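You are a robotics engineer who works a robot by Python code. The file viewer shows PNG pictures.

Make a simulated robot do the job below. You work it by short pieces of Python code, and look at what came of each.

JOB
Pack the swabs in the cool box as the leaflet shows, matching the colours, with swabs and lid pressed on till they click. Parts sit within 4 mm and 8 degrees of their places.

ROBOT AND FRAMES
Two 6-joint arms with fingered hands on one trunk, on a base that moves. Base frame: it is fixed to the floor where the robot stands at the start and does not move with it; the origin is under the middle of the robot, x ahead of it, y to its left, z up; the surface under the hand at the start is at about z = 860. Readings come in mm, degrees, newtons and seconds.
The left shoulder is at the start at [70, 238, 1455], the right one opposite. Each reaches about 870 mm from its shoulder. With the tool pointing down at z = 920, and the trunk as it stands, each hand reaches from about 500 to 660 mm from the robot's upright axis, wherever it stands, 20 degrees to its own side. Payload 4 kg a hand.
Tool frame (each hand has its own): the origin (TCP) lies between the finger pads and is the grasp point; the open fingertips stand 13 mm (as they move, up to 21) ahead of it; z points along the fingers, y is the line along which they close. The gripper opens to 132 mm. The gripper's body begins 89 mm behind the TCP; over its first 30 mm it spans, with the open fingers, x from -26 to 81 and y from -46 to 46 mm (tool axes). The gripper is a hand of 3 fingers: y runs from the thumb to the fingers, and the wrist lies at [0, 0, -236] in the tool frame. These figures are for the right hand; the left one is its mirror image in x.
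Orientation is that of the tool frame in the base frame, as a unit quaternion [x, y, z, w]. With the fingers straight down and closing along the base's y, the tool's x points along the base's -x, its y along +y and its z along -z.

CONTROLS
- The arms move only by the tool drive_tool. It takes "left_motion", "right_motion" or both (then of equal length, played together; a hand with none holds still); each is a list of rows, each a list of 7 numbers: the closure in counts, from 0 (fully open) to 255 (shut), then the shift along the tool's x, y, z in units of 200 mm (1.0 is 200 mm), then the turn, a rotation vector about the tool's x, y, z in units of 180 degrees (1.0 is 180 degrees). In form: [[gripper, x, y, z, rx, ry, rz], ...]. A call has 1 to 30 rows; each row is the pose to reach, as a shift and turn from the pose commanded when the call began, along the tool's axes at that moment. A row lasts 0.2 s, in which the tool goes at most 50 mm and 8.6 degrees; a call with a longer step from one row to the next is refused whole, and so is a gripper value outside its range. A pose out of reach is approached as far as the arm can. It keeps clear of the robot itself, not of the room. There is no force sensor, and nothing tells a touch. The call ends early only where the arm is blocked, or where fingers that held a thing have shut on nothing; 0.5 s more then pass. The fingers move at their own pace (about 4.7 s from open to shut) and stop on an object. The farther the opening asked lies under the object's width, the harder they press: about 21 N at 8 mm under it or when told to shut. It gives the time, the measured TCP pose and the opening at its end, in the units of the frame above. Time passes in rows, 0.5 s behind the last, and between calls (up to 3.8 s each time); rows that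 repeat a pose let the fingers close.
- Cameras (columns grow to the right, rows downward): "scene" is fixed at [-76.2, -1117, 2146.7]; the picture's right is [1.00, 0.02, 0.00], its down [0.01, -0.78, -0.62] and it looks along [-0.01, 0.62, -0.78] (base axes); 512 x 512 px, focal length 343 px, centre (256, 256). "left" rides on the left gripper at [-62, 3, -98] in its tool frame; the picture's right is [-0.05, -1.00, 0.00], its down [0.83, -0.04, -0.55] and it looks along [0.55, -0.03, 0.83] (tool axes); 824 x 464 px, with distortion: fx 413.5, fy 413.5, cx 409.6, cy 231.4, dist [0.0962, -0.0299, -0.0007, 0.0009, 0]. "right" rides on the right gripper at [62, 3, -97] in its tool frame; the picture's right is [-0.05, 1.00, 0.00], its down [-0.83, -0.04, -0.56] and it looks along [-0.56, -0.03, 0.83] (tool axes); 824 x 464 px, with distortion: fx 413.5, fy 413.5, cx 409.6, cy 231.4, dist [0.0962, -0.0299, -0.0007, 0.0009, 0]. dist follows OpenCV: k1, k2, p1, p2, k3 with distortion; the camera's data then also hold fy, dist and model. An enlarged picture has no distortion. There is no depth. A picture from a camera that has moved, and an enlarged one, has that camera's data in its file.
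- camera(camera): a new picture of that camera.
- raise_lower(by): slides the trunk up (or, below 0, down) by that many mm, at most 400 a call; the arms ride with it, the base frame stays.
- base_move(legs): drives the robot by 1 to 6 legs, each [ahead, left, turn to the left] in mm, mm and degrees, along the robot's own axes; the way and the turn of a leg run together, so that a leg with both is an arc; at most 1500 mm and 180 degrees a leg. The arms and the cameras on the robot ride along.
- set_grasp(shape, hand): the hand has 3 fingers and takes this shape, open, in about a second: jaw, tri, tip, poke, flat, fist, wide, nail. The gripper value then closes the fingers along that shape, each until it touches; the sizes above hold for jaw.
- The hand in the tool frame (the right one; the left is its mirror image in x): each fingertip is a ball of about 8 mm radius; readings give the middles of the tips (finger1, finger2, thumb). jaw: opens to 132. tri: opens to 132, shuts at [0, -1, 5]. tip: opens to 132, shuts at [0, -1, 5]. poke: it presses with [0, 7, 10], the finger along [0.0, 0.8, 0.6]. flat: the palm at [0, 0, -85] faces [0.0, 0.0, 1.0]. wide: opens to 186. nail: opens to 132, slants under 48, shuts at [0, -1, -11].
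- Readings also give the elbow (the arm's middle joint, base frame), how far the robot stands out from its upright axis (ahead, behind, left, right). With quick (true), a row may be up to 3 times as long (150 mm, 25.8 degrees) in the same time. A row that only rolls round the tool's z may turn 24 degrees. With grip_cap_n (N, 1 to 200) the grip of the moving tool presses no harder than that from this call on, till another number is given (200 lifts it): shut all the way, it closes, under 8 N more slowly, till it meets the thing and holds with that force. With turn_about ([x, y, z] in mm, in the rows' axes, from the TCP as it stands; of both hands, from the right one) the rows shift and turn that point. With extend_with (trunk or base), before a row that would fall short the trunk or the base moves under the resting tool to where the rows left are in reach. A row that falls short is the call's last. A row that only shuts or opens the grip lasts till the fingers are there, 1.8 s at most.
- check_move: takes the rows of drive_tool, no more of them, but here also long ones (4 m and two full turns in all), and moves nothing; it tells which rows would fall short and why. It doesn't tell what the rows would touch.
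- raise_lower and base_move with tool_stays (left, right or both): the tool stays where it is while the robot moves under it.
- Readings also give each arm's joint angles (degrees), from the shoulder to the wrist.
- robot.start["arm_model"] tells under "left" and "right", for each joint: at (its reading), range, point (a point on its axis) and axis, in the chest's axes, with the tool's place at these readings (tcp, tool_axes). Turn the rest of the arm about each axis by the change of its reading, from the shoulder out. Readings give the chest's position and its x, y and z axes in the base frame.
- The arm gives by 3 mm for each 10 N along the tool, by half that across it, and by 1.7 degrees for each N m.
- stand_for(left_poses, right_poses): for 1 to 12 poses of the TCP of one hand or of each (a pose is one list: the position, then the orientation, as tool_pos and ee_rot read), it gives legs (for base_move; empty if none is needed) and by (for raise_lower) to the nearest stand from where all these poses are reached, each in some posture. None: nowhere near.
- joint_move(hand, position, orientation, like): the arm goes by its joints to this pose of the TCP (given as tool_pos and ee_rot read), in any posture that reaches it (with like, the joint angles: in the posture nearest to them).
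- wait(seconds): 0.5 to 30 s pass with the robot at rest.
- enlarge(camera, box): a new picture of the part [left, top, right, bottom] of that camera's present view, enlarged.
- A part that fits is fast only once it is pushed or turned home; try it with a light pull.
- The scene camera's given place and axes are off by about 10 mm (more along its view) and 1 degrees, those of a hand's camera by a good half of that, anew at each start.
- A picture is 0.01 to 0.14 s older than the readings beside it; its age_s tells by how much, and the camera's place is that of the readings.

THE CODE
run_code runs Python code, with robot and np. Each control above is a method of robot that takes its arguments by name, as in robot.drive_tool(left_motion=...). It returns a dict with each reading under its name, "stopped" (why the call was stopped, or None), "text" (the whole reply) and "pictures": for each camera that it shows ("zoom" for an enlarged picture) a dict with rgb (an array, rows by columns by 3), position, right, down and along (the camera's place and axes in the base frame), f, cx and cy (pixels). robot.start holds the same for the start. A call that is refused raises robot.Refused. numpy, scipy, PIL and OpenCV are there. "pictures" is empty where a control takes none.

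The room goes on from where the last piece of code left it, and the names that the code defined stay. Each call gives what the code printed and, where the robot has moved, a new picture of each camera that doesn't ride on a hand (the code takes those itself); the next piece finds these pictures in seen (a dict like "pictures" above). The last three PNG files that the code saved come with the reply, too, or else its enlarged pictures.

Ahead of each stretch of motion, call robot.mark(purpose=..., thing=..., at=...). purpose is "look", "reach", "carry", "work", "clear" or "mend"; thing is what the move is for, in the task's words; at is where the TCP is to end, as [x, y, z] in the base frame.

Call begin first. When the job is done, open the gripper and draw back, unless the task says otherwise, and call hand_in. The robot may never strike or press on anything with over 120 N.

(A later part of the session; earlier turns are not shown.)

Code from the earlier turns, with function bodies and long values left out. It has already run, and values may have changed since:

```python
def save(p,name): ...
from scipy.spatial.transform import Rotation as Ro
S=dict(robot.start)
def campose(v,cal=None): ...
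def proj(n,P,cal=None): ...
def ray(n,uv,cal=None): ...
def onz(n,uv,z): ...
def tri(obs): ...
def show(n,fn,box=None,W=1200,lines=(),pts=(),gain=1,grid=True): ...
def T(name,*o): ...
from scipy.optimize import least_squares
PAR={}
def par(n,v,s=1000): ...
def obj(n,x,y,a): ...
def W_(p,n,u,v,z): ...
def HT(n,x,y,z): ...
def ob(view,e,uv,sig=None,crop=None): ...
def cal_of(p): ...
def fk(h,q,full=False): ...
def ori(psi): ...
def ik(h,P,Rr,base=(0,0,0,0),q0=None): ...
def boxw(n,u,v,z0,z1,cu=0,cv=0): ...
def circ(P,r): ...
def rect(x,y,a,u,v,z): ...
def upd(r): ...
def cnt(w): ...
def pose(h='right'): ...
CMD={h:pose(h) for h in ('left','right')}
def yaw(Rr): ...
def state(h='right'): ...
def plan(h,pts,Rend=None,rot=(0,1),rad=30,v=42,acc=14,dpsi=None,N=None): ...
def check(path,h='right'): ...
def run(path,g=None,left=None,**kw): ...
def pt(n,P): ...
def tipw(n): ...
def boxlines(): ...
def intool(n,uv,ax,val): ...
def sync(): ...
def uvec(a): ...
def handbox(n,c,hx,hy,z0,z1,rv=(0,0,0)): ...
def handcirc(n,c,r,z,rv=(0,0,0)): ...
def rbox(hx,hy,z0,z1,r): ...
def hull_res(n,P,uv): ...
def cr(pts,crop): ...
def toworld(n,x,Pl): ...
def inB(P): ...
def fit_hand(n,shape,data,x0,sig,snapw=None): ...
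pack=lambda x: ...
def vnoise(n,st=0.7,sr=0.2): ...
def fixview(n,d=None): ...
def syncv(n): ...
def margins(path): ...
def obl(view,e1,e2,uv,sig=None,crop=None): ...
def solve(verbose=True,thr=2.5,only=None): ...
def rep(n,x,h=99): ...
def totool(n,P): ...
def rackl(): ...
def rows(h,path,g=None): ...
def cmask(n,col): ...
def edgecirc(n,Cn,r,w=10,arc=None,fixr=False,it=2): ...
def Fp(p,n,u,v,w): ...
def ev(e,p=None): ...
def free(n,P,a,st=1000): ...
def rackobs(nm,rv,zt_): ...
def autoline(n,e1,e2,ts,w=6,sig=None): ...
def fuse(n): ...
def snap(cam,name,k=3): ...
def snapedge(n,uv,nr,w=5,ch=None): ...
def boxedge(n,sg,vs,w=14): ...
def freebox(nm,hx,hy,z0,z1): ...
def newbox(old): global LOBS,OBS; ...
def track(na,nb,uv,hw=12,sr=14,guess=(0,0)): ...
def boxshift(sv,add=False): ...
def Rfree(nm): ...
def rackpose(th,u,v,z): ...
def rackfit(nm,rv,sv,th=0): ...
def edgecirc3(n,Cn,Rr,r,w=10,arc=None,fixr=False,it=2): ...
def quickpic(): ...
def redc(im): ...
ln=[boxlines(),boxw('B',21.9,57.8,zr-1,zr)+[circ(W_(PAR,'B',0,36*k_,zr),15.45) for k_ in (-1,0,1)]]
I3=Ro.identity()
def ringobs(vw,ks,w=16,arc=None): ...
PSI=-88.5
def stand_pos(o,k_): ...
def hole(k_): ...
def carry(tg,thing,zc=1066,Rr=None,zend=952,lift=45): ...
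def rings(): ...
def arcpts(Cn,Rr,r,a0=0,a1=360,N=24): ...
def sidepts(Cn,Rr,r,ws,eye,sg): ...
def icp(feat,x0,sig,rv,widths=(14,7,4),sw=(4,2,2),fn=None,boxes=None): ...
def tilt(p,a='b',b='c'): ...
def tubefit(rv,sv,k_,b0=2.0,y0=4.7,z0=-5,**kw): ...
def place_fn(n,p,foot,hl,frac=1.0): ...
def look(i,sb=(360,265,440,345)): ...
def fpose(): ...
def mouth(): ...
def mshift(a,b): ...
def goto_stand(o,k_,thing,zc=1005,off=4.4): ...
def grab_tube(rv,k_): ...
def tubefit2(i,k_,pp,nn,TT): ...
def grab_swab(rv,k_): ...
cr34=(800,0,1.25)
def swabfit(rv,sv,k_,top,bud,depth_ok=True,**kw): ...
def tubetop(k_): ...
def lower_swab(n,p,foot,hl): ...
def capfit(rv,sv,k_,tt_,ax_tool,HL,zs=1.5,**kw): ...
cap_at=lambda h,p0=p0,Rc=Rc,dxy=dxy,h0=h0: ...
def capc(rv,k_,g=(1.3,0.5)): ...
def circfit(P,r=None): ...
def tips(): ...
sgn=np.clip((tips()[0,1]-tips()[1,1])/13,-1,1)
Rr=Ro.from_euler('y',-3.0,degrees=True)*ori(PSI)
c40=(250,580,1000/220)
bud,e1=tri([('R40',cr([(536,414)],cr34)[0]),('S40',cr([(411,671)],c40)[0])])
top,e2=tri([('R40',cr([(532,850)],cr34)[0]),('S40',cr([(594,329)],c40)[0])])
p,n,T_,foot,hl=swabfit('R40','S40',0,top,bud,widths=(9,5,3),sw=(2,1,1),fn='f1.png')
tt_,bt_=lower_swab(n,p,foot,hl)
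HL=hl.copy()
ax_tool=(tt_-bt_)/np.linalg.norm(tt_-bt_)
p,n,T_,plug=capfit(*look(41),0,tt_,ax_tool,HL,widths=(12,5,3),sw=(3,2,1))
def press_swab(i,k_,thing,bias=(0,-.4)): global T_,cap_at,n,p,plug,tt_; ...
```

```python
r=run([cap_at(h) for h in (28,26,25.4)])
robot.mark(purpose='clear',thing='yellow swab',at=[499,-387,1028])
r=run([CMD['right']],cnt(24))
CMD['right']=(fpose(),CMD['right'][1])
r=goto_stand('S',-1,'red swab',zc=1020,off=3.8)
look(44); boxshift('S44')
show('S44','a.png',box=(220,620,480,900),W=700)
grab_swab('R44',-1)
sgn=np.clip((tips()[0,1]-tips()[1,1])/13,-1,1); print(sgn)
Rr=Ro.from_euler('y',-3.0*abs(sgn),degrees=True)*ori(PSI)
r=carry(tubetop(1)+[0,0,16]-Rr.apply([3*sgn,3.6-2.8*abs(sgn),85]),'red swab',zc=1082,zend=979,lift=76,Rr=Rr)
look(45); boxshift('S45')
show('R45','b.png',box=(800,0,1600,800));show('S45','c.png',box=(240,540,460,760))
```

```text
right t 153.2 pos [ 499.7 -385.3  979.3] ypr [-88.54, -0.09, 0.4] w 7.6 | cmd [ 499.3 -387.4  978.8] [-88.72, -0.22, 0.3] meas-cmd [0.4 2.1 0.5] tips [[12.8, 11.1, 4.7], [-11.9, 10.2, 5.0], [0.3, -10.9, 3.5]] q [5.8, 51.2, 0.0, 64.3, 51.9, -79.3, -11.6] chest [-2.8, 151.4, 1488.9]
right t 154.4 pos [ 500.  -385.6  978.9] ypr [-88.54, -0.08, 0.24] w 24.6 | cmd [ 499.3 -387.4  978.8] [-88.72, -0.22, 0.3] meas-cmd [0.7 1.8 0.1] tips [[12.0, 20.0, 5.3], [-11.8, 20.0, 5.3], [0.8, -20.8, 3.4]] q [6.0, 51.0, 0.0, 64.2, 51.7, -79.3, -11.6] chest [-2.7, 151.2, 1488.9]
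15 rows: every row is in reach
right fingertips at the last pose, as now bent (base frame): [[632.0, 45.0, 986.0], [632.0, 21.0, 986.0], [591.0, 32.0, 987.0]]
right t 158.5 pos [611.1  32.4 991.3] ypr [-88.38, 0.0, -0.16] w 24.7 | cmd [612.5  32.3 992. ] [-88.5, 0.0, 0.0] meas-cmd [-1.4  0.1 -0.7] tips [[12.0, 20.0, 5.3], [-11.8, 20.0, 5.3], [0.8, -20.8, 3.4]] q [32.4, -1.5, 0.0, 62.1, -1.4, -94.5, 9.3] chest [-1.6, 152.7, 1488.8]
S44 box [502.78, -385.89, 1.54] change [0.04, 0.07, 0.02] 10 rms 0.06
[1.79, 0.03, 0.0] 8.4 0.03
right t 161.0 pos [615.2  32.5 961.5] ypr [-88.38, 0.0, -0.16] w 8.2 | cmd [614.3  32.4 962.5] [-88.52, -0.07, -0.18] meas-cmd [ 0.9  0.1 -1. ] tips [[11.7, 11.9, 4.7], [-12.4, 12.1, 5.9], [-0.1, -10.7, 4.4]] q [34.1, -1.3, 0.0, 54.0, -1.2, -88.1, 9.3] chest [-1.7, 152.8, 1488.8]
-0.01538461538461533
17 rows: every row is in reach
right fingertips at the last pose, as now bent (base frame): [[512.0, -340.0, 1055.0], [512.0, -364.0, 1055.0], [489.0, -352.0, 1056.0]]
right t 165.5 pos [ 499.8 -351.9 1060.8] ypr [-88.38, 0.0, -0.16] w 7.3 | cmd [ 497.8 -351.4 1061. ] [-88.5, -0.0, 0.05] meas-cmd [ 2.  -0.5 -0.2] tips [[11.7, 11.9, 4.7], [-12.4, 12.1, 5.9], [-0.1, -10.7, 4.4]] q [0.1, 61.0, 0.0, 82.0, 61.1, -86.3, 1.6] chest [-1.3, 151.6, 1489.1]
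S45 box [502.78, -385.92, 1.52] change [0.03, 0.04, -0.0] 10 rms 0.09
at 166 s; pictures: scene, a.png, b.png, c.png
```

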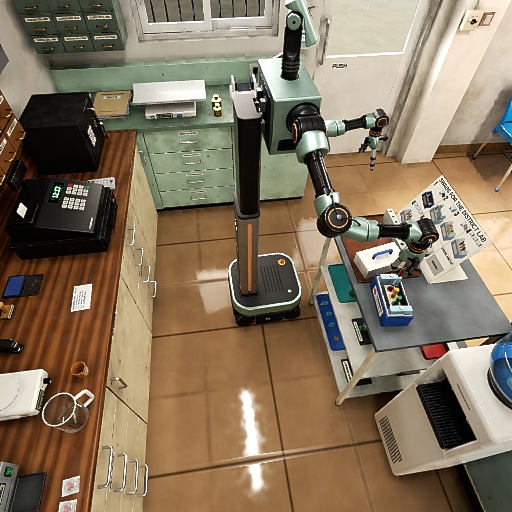

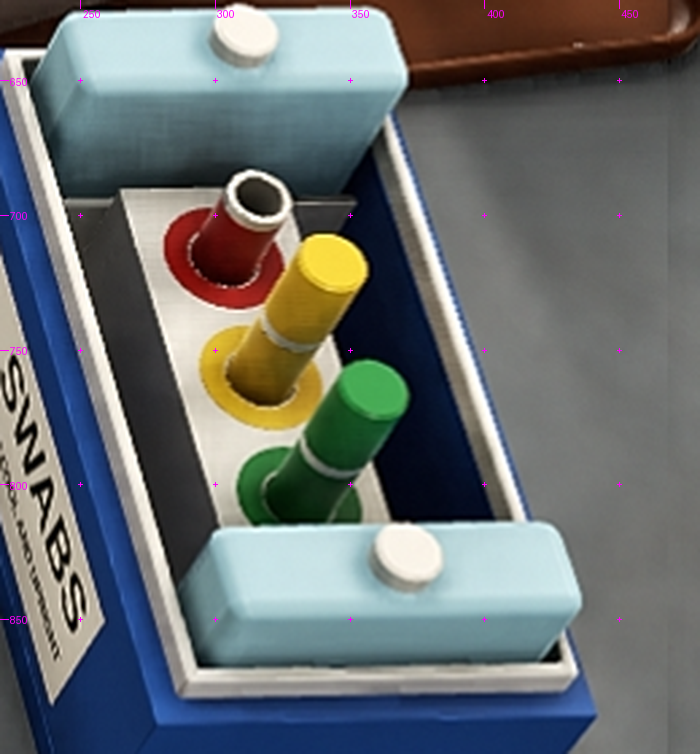

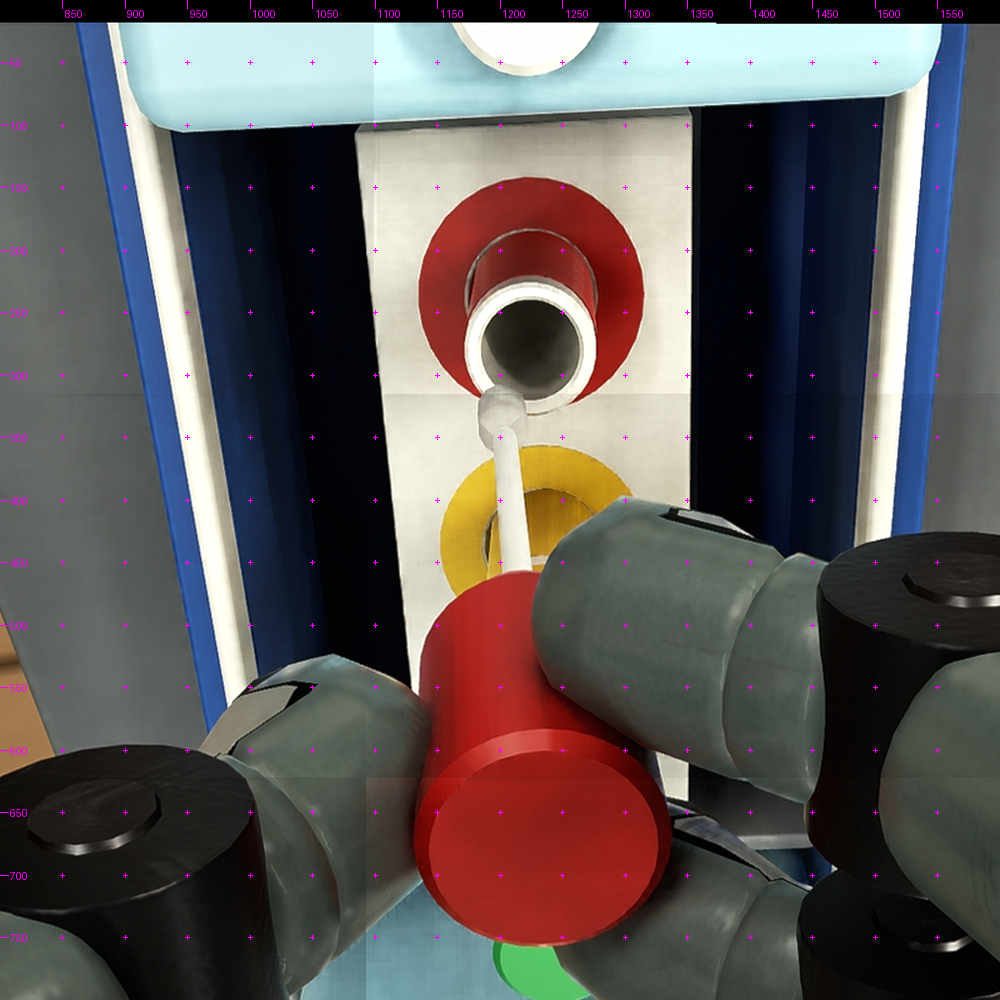

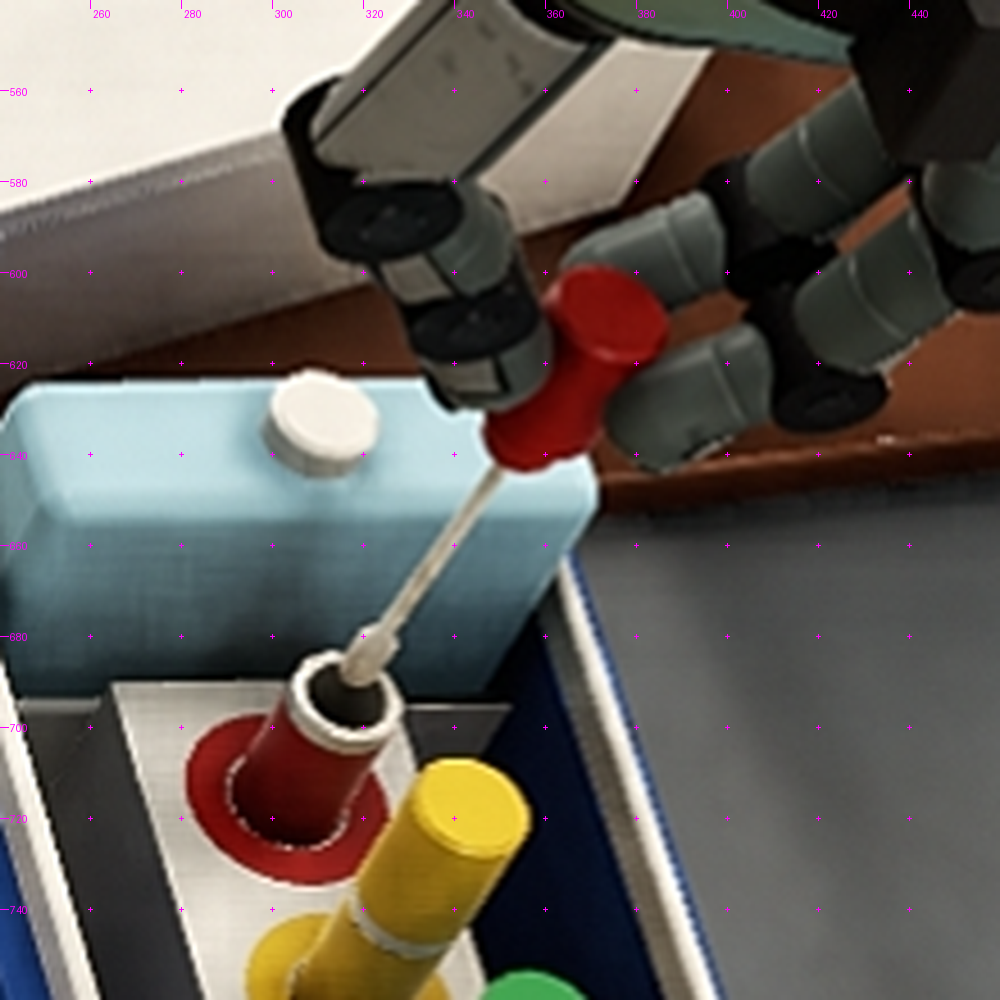

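```python
ds=[edgecirc3('S44',hole(k_)+[0,1,0],I3,15.42,w=4,arc=(100,330),fixr=True)[0]-hole(k_) for k_ in (1,0)]; print(ds)
PAR['Qy']+=np.mean(ds,0)[1]; PAR['Qx']+=np.mean(ds,0)[0]
def tubetop(k_): return hole(k_)+[0,0,28.3]
c45=(240,540,1000/220)
bud,e1=tri([('R45',cr([(503,418)],cr34)[0]),('S45',cr([(369,655)],c45)[0])]); top,e2=tri([('R45',cr([(542,850)],cr34)[0]),('S45',cr([(609,311)],c45)[0])])
print(e1,e2,np.linalg.norm(top-bud))
p,n,T_,foot,hl=swabfit('R45','S45',1,top,bud,widths=(10,5,3),sw=(2,1,1),fn='f1.png')
assert np.linalg.norm(foot-bud)<2
DQ=np.array([p['qx'],p['qy'],0])
tt_,bt_=lower_swab(n,p,foot,hl); HL=hl.copy(); ax_tool=(tt_-bt_)/np.linalg.norm(tt_-bt_)
p,n,T_,plug=capfit(*look(46),1,tt_,ax_tool,HL,widths=(12,5,3),sw=(3,2,1))
```

```text
[array([-0.1,  1. ,  0. ]), array([-0. ,  0.8,  0. ])]
[0.3 0.3] [0.4 0.4] 90.86903711771694
x=503.82±0.17, y=-352.98±0.19, z=1067.27±0.24, b=3.26±0.09, c=0.42±0.19, mx=0.32±0.10, my=0.68±0.11, mz=0.10±0.21, qx=0.06±0.09, qy=0.02±0.11, Lc=90.17±0.01, rs=1.36±0.03, rbud=2.83±0.05, v0=-0.58±0.28, v1=0.39±0.36, v2=0.25±0.45, v3=-0.08±0.09, v4=-0.13±0.09, v5=-0.06±0.11
 med res [('R45', 0.5), ('S45', 0.2), ('S45', 0.8), ('S45', 0.2), ('R45', 0.1), ('R45', 0.1), ('R45', 0.5), ('R45', 0.3), ('S45', 0.2), ('S45', 0.3), ('R45', 0.1), ('R45', 0.8), ('S45', 0.2), ('S45', 0.1), ('S45', 0.0)]
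R45 corrected tcp [ 499.5 -352.6 1061.2] shift [-0.8 -0.6  0.1] ypr [-88.47, -0.08, -0.35]
bud-mouth [-2.97, -3.03, 16.79] plug-mouth [0.45, -3.47, 76.86] top in tool [-0.49, 4.24, -6.13] bud in tool [0.42, -0.32, 83.92]
right t 167.6 pos [ 498.2 -348.   990.3] ypr [-88.55, -0.45, 3.15] w 7.3 | cmd [ 497.7 -349.   990.8] [-88.47, -0.58, 2.9] meas-cmd [ 0.5  1.  -0.5] tips [[11.7, 11.9, 4.7], [-12.4, 12.1, 5.9], [-0.1, -10.7, 4.4]] q [-1.1, 52.8, 0.0, 76.7, 53.3, -77.6, -2.1] chest [-1.4, 151.7, 1489.1]
x=502.25±0.12, y=-348.10±0.15, z=997.02±0.19, b=-0.19±0.15, c=0.12±0.15, qx=0.18±0.09, qy=-0.09±0.12, v0=-0.41±0.26, v1=-0.09±0.31, v2=0.58±0.34, v3=-0.02±0.10, v4=0.01±0.10, v5=0.02±0.12
 med res [('R46', 0.5), ('S46', 0.2), ('S46', 1.0), ('R46', 0.1), ('R46', 0.3), ('S46', 0.0), ('S46', 0.2)]
R46 corrected tcp [ 498.3 -348.   990.3] shift [-0.4 -0.3 -0.5] ypr [-88.54, -0.49, 3.13]
plug-mouth [0.7, 1.26, 3.56] top over mouth 36.56 top in tool [-0.23, 4.28, -6.53]
at 168 s; pictures: scene, f1.png, fit.png
```

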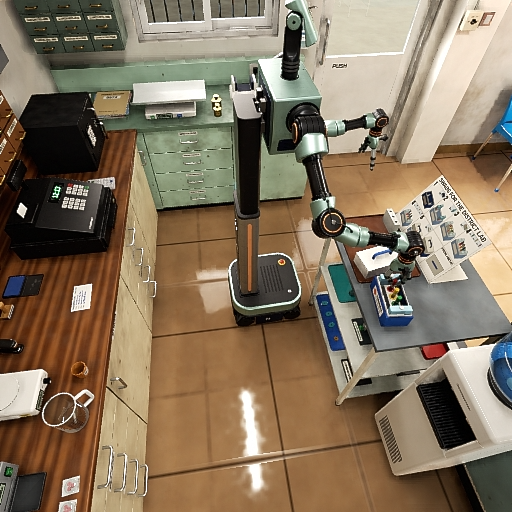

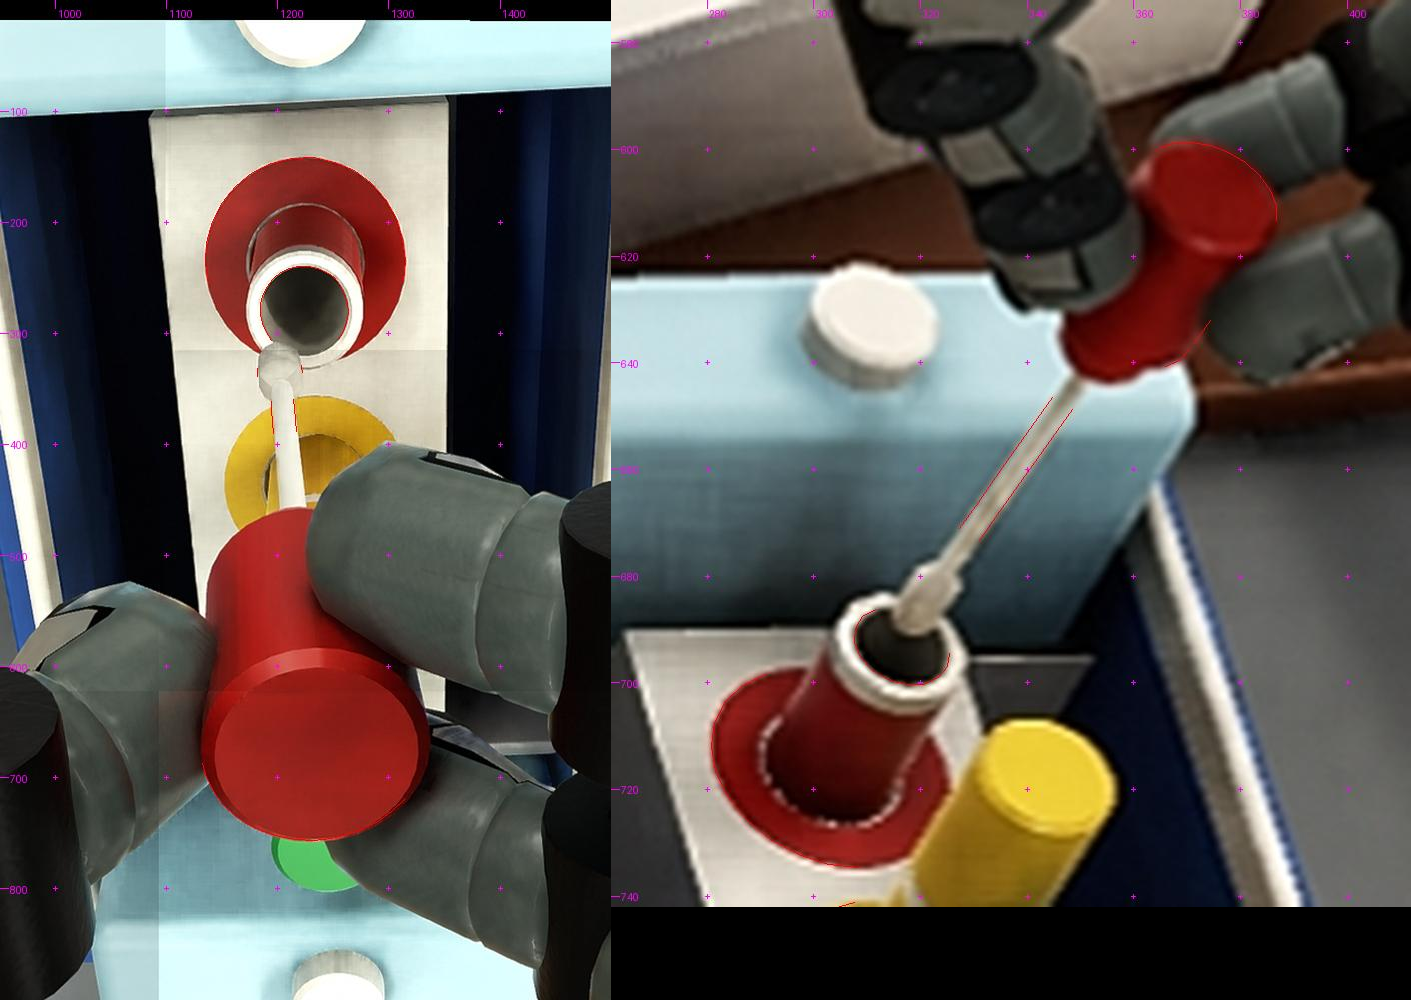

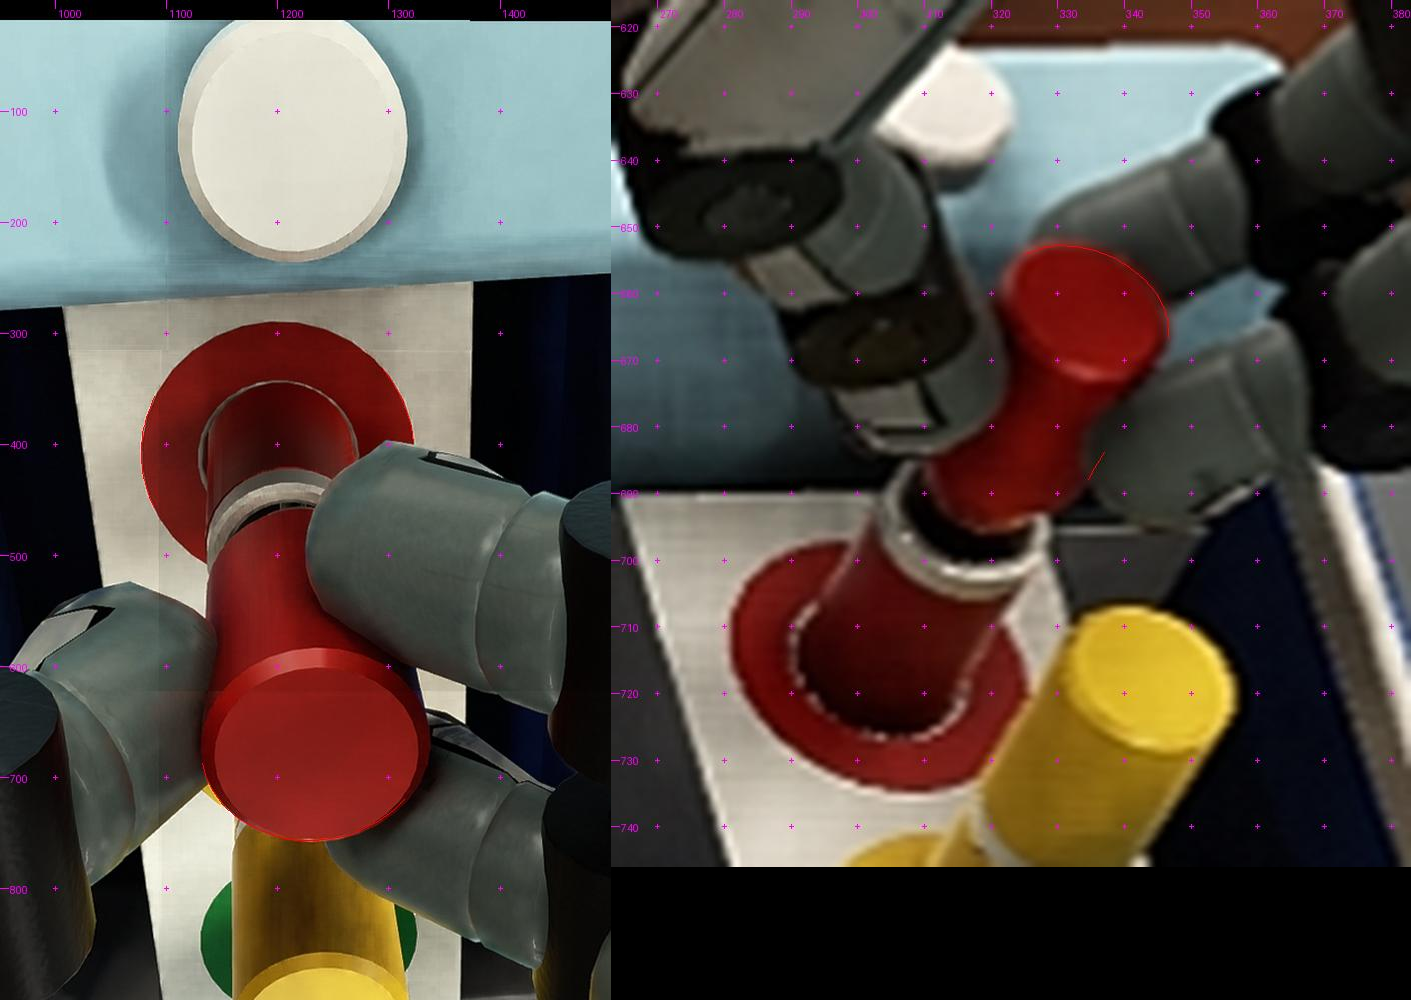

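```python
press_swab(47,1,'red swab',bias=(0,-.6))
```

```text
right t 169.0 pos [ 497.8 -348.7  978.1] ypr [-88.48, -0.61, 3.32] w 7.8 | cmd [ 497.6 -349.9  976.2] [-88.54, -0.49, 3.13] meas-cmd [0.2 1.2 1.9] tips [[11.7, 11.9, 4.7], [-11.6, 11.3, 4.3], [0.3, -10.0, 3.9]] q [-0.4, 51.3, 0.0, 74.5, 51.9, -76.6, -3.6] chest [-4.0, 150.7, 1489.4]
x=501.50±0.11, y=-349.44±0.15, z=986.54±0.19, b=-0.29±0.15, c=-0.05±0.15, qx=0.19±0.09, qy=-0.05±0.12, v0=-0.46±0.25, v1=0.03±0.30, v2=-0.12±0.32, v3=-0.02±0.11, v4=0.01±0.10, v5=0.03±0.12
 med res [('R47', 1.0), ('S47', 0.2), ('S47', 0.7), ('R47', 0.1), ('R47', 0.2), ('S47', 0.0), ('S47', 0.3)]
R47 corrected tcp [ 497.6 -349.6  979. ] shift [-0.4  0.   0.1] ypr [-88.47, -0.66, 3.26]
plug-mouth [0.01, -0.18, -6.92] top over mouth 26.08 top in tool [-0.0, 4.31, -7.31]
right t 171.3 pos [ 497.7 -349.8  984.6] ypr [-88.48, -0.61, 3.15] w 7.3 | cmd [ 497.6 -349.9  984.7] [-88.54, -0.49, 3.13] meas-cmd [ 0.1  0.1 -0.1] tips [[11.7, 11.9, 4.7], [-11.3, 12.1, 4.6], [0.8, -11.1, 3.6]] q [-1.1, 52.3, 0.0, 75.8, 52.9, -77.0, -2.8] chest [-2.1, 150.4, 1488.5]
x=501.45±0.12, y=-350.12±0.15, z=991.68±0.20, b=-0.23±0.15, c=-0.01±0.15, qx=0.23±0.09, qy=-0.06±0.12, v0=-0.38±0.25, v1=0.33±0.30, v2=0.20±0.32, v3=-0.05±0.11, v4=0.00±0.10, v5=0.02±0.12
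 med res [('R48', 0.3), ('S48', 0.2), ('S48', 1.0), ('R48', 0.1), ('R48', 0.2), ('S48', 0.0), ('S48', 0.2)]
R48 corrected tcp [ 497.3 -350.3  984.3] shift [-0.4 -0.5  0.1] ypr [-88.51, -0.66, 3.16]
plug-mouth [-0.07, -0.83, -1.78] top over mouth 31.22 top in tool [0.03, 4.54, -7.18]
at 171 s; pictures: scene, f1.png, f2.png
```

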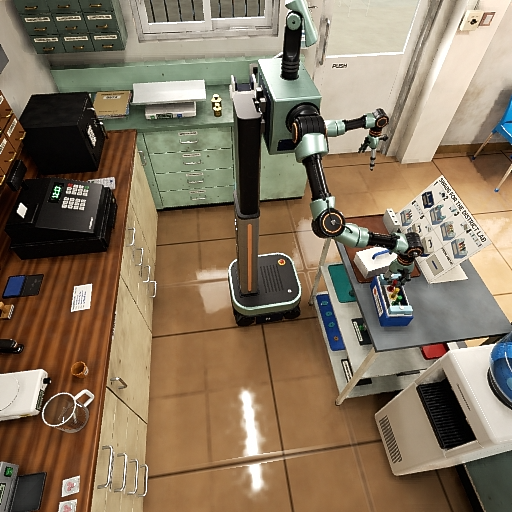

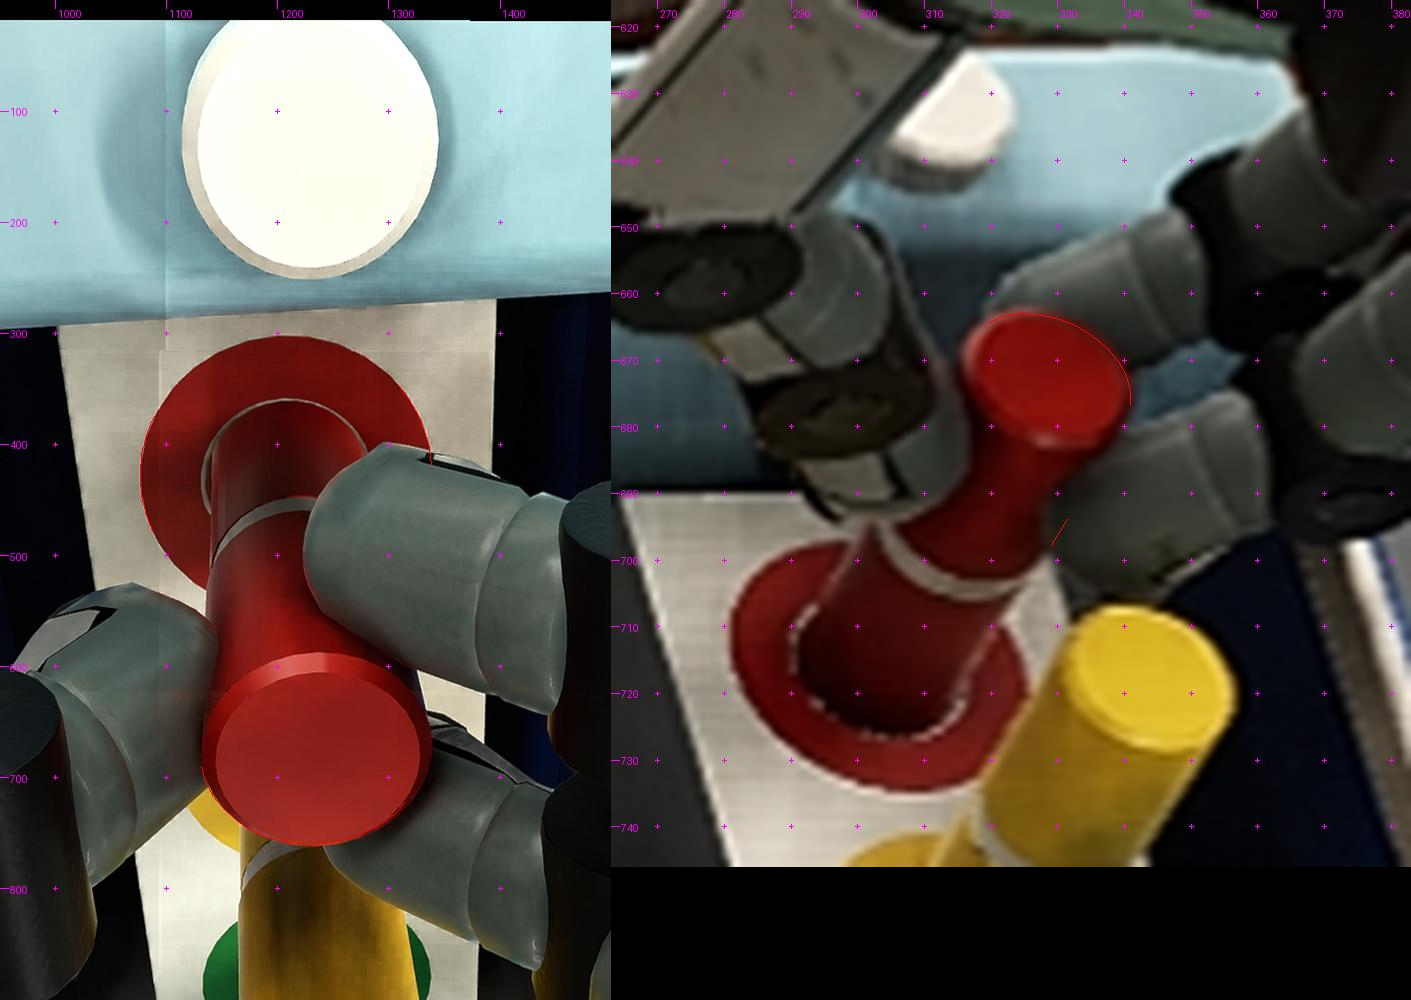

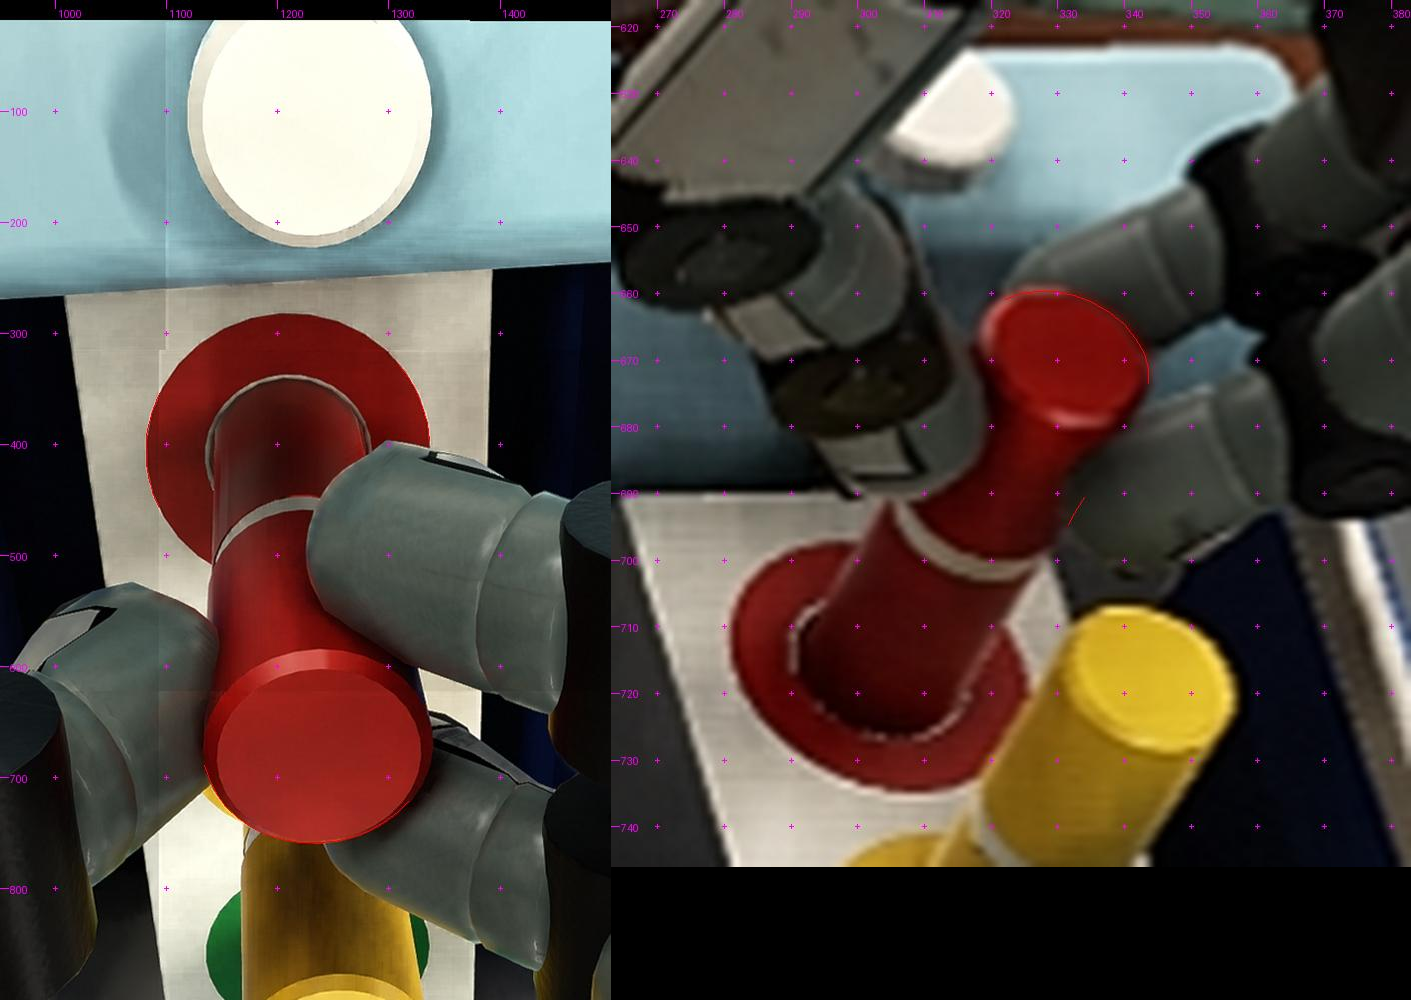

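```python
r=run([cap_at(h) for h in (28,26,25.4)])
robot.mark(purpose='clear',thing='red swab',at=[498,-350,1020])
r=run([CMD['right']],cnt(24))
CMD['right']=(fpose(),CMD['right'][1]); p0=CMD['right'][0]
print([track('S2','S44',proj('S2',W_(PAR,'E',a*PAR['Du'],b*PAR['Dv'],927.5)))[0] for a,b in ((-1,1),(-1,-1),(1,1))])
zl=PAR['zt']+PAR['tray']+PAR['Dh']; PL=PAR['Ea']-180
tg=np.array([PAR['Ex'],PAR['Ey'],zl+50])
pth=plan('right',[[p0[0],p0[1],1020],[tg[0],tg[1],1010],tg],ori(PL),rot=(.13,.92),rad=[(14,40),(50,24)],v=24,acc=10)
ck=check(pth); assert 'every row' in ck['text']
robot.mark(purpose='reach',thing='lid',at=[float(tg[0]),float(tg[1]),float(zl-6)])
r=run(pth,0)
look(49); boxshift('S49')
show('R49','b.png',W=1648,lines=[boxw('E',PAR['Du'],PAR['Dv'],zl-1,zl),tipw('R49')]);show('S49','c.png',box=(30,350,560,960),lines=[[circ(tubetop(k_)+[0,0,25],8.4) for k_ in (-1,0,1)]+rings()])
```

```text
right t 172.3 pos [ 497.4 -350.3  979.8] ypr [-88.48, -0.61, 3.15] w 7.4 | cmd [ 497.6 -349.9  979.1] [-88.54, -0.49, 3.13] meas-cmd [-0.2 -0.4  0.7] tips [[11.7, 11.9, 4.7], [-11.3, 12.1, 4.6], [0.1, -10.7, 4.4]] q [-0.6, 51.5, 0.0, 74.7, 52.2, -76.6, -3.5] chest [-3.0, 151.2, 1489.4]
right t 173.4 pos [ 497.4 -349.3  978.5] ypr [-88.48, -0.61, 3.15] w 24.0 | cmd [ 497.6 -349.9  979.1] [-88.54, -0.49, 3.13] meas-cmd [-0.2  0.6 -0.6] tips [[12.1, 19.8, 5.9], [-11.4, 21.7, 5.4], [-0.4, -21.7, 3.7]] q [-0.6, 51.5, 0.0, 74.8, 52.2, -76.6, -3.4] chest [-2.5, 150.8, 1489.3]
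[array([-0.1,  0. ]), array([-0.1, -0. ]), array([0. , 0.1])]
15 rows: every row is in reach
right fingertips at the last pose, as now bent (base frame): [[523.0, -184.0, 973.0], [501.0, -192.0, 973.0], [499.0, -149.0, 974.0]]
right t 176.9 pos [ 504.7 -167.9  977.5] ypr [-160.55, 0.21, 0.15] w 131.3 | cmd [ 505.5 -168.7  977.5] [-160.76, 0.0, 0.0] meas-cmd [-0.8  0.8 -0. ] tips [[11.9, 75.2, 5.1], [-11.5, 73.9, 4.9], [0.3, -74.8, 3.6]] q [5.6, 28.2, 0.0, 89.9, 28.1, -95.2, 80.5] chest [-2.2, 150.9, 1489.7]
S49 box [502.79, -385.88, 1.54] change [0.04, 0.09, 0.01] 10 rms 0.08
at 177 s; pictures: scene, b.png, c.png
```

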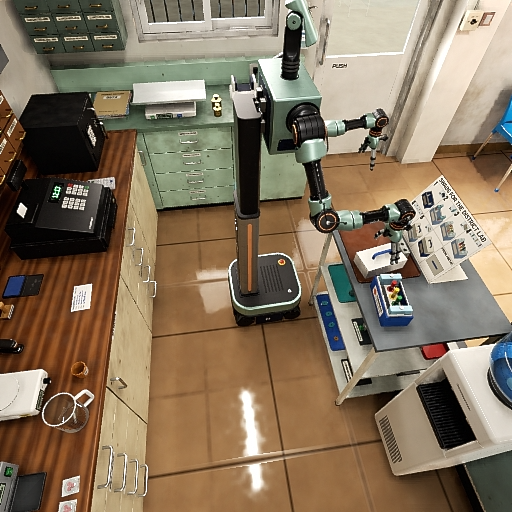

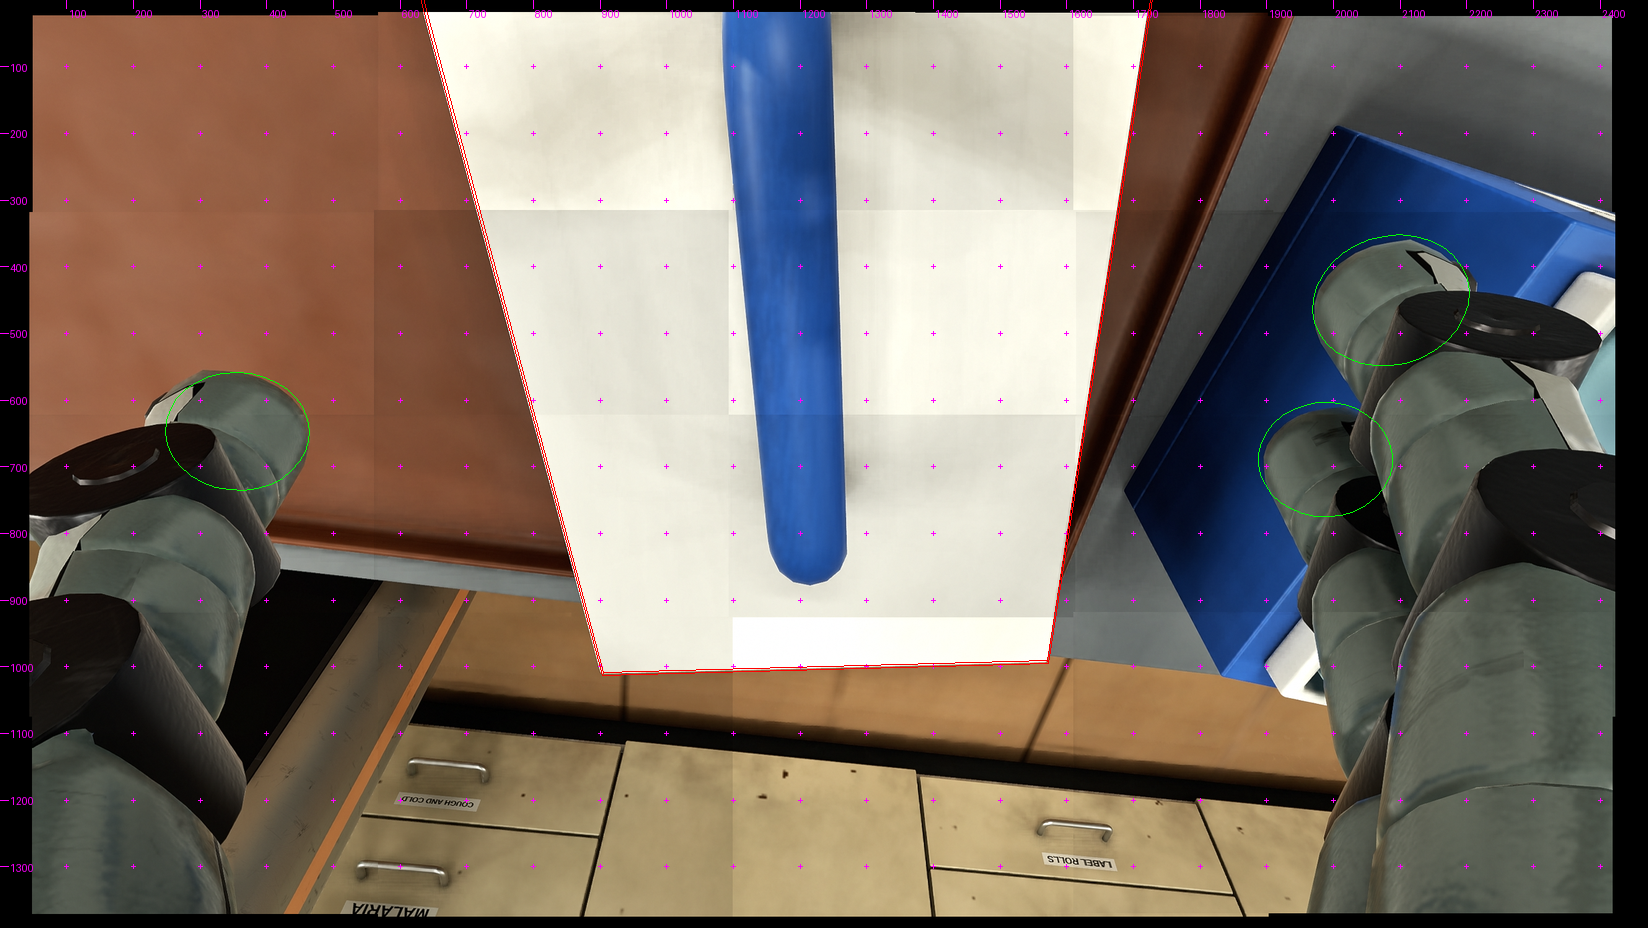

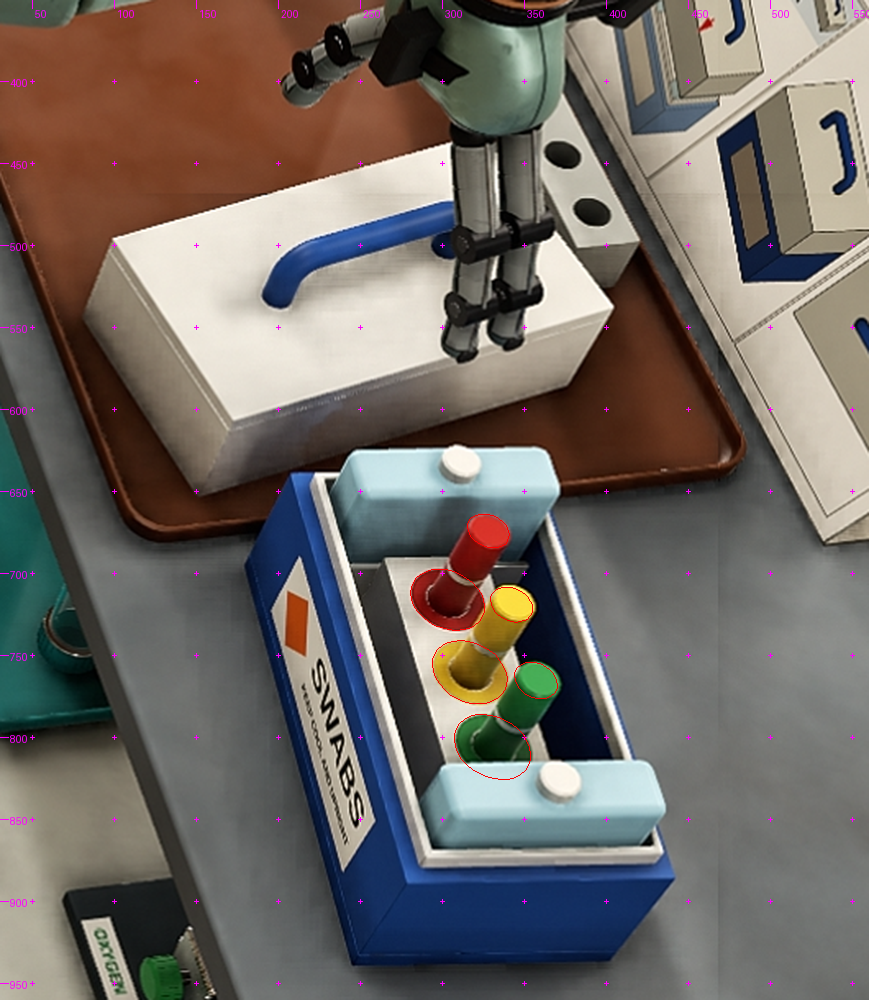

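```python
syncv('R49')
tg=np.array([PAR['Ex'],PAR['Ey'],zl-6])
pth=plan('right',[tg+[0,0,35],tg],ori(PL),rot=(0,.4),v=22,acc=10)
r=run(pth+[pth[-1]],[cnt(122)]*len(pth)+[cnt(98)])
assert 104<S['right_width']<113
p0=CMD['right'][0]; tg=W_(PAR,'B',0,0,1048)
pth=plan('right',[[p0[0],p0[1],1058],[tg[0],tg[1],1056],tg],ori(PAR['Ba']-90),rot=(.22,.96),rad=[(35,40),(20,7)],acc=10,v=38)
print(margins(pth)); ck=check(pth); assert 'every row' in ck['text']
robot.mark(purpose='carry',thing='lid',at=[float(tg[0]),float(tg[1]),991])
r=run(pth)
look(50); boxshift('S50')
ln=[handbox('R50',(0,0,-6),99.8,55,0,60.8),boxlines()[:8]]
show('R50','b.png',W=1648,lines=ln[:1]);show('S50','c.png',box=(150,520,590,960),lines=ln)
```

```text
right t 180.0 pos [ 505.8 -165.9  930.8] ypr [-160.56, 0.44, -1.9] w 97.0 | cmd [ 505.5 -168.7  921.5] [-160.76, 0.0, 0.0] meas-cmd [0.3 2.8 9.3] tips [[11.8, 53.0, 6.1], [-11.5, 52.7, 6.3], [0.9, -68.2, 3.4]] q [7.0, 25.3, 0.0, 79.9, 27.1, -87.8, 76.2] chest [-5.6, 152.6, 1489.2]
Traceback (most recent call last):
  File "code80", line 6, in <module>
    assert 104<S['right_width']<113
           ^^^^^^^^^^^^^^^^^^^^^^^^
AssertionError
at 180 s; pictures: scene
```

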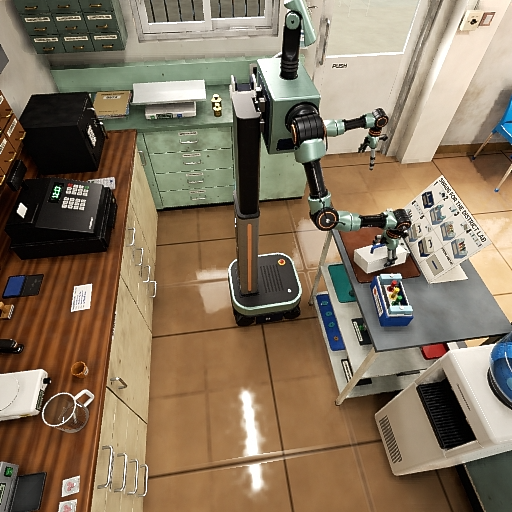

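```python
print(r['text'])
look(50)
show('R50','b.png',W=1648,lines=[boxw('E',PAR['Du'],PAR['Dv'],zl-1,zl),tipw('R50')]);show('S50','c.png',box=(30,350,500,720),lines=[boxw('E',PAR['Du'],PAR['Dv'],zl-60.8,zl)])
```

```text
time_s: 180.0
left_tool_pos: [523.7, 417.2, 1021.9]
left_ee_rot: [-0.088, 0.996, -0.001, 0.0]
left_width: 131.9
left_shape: jaw
left_fingertips: [[-12.0, 73.9, 4.7], [12.2, 73.5, 5.7], [0.1, -74.9, 4.3]]
left_joint angles: [29.4, -9.0, 0.0, 71.3, -8.0, -100.9, 92.9]
left_elbow: [208.9, 380.5, 1230.0]
right_tool_pos: [505.8, -165.9, 930.8]
right_ee_rot: [0.986, 0.169, 0.001, -0.017]
right_width: 97.0
right_shape: jaw
right_fingertips: [[11.8, 53.0, 6.1], [-11.5, 52.7, 6.3], [0.9, -68.2, 3.4]]
right_joint angles: [7.0, 25.3, 0.0, 79.9, 27.1, -87.8, 76.2]
right_elbow: [191.1, -193.9, 1207.8]
right joints allow a turn about the tool's z of: [90.0, -240.0]
trunk travel left (down, up): [-935.0, 5.0]
robot x, y, heading: [-5.6, 151.5, 9.9]
stands out: [654.0, 262.0, 302.0, 479.0]
chest position: [-5.6, 152.6, 1489.2]
chest axes: [[0.9847, 0.1743, -0.0005], [-0.1743, 0.9847, -0.0008], [0.0004, 0.0009, 1.0]]
at 180 s; pictures: b.png, c.png
```

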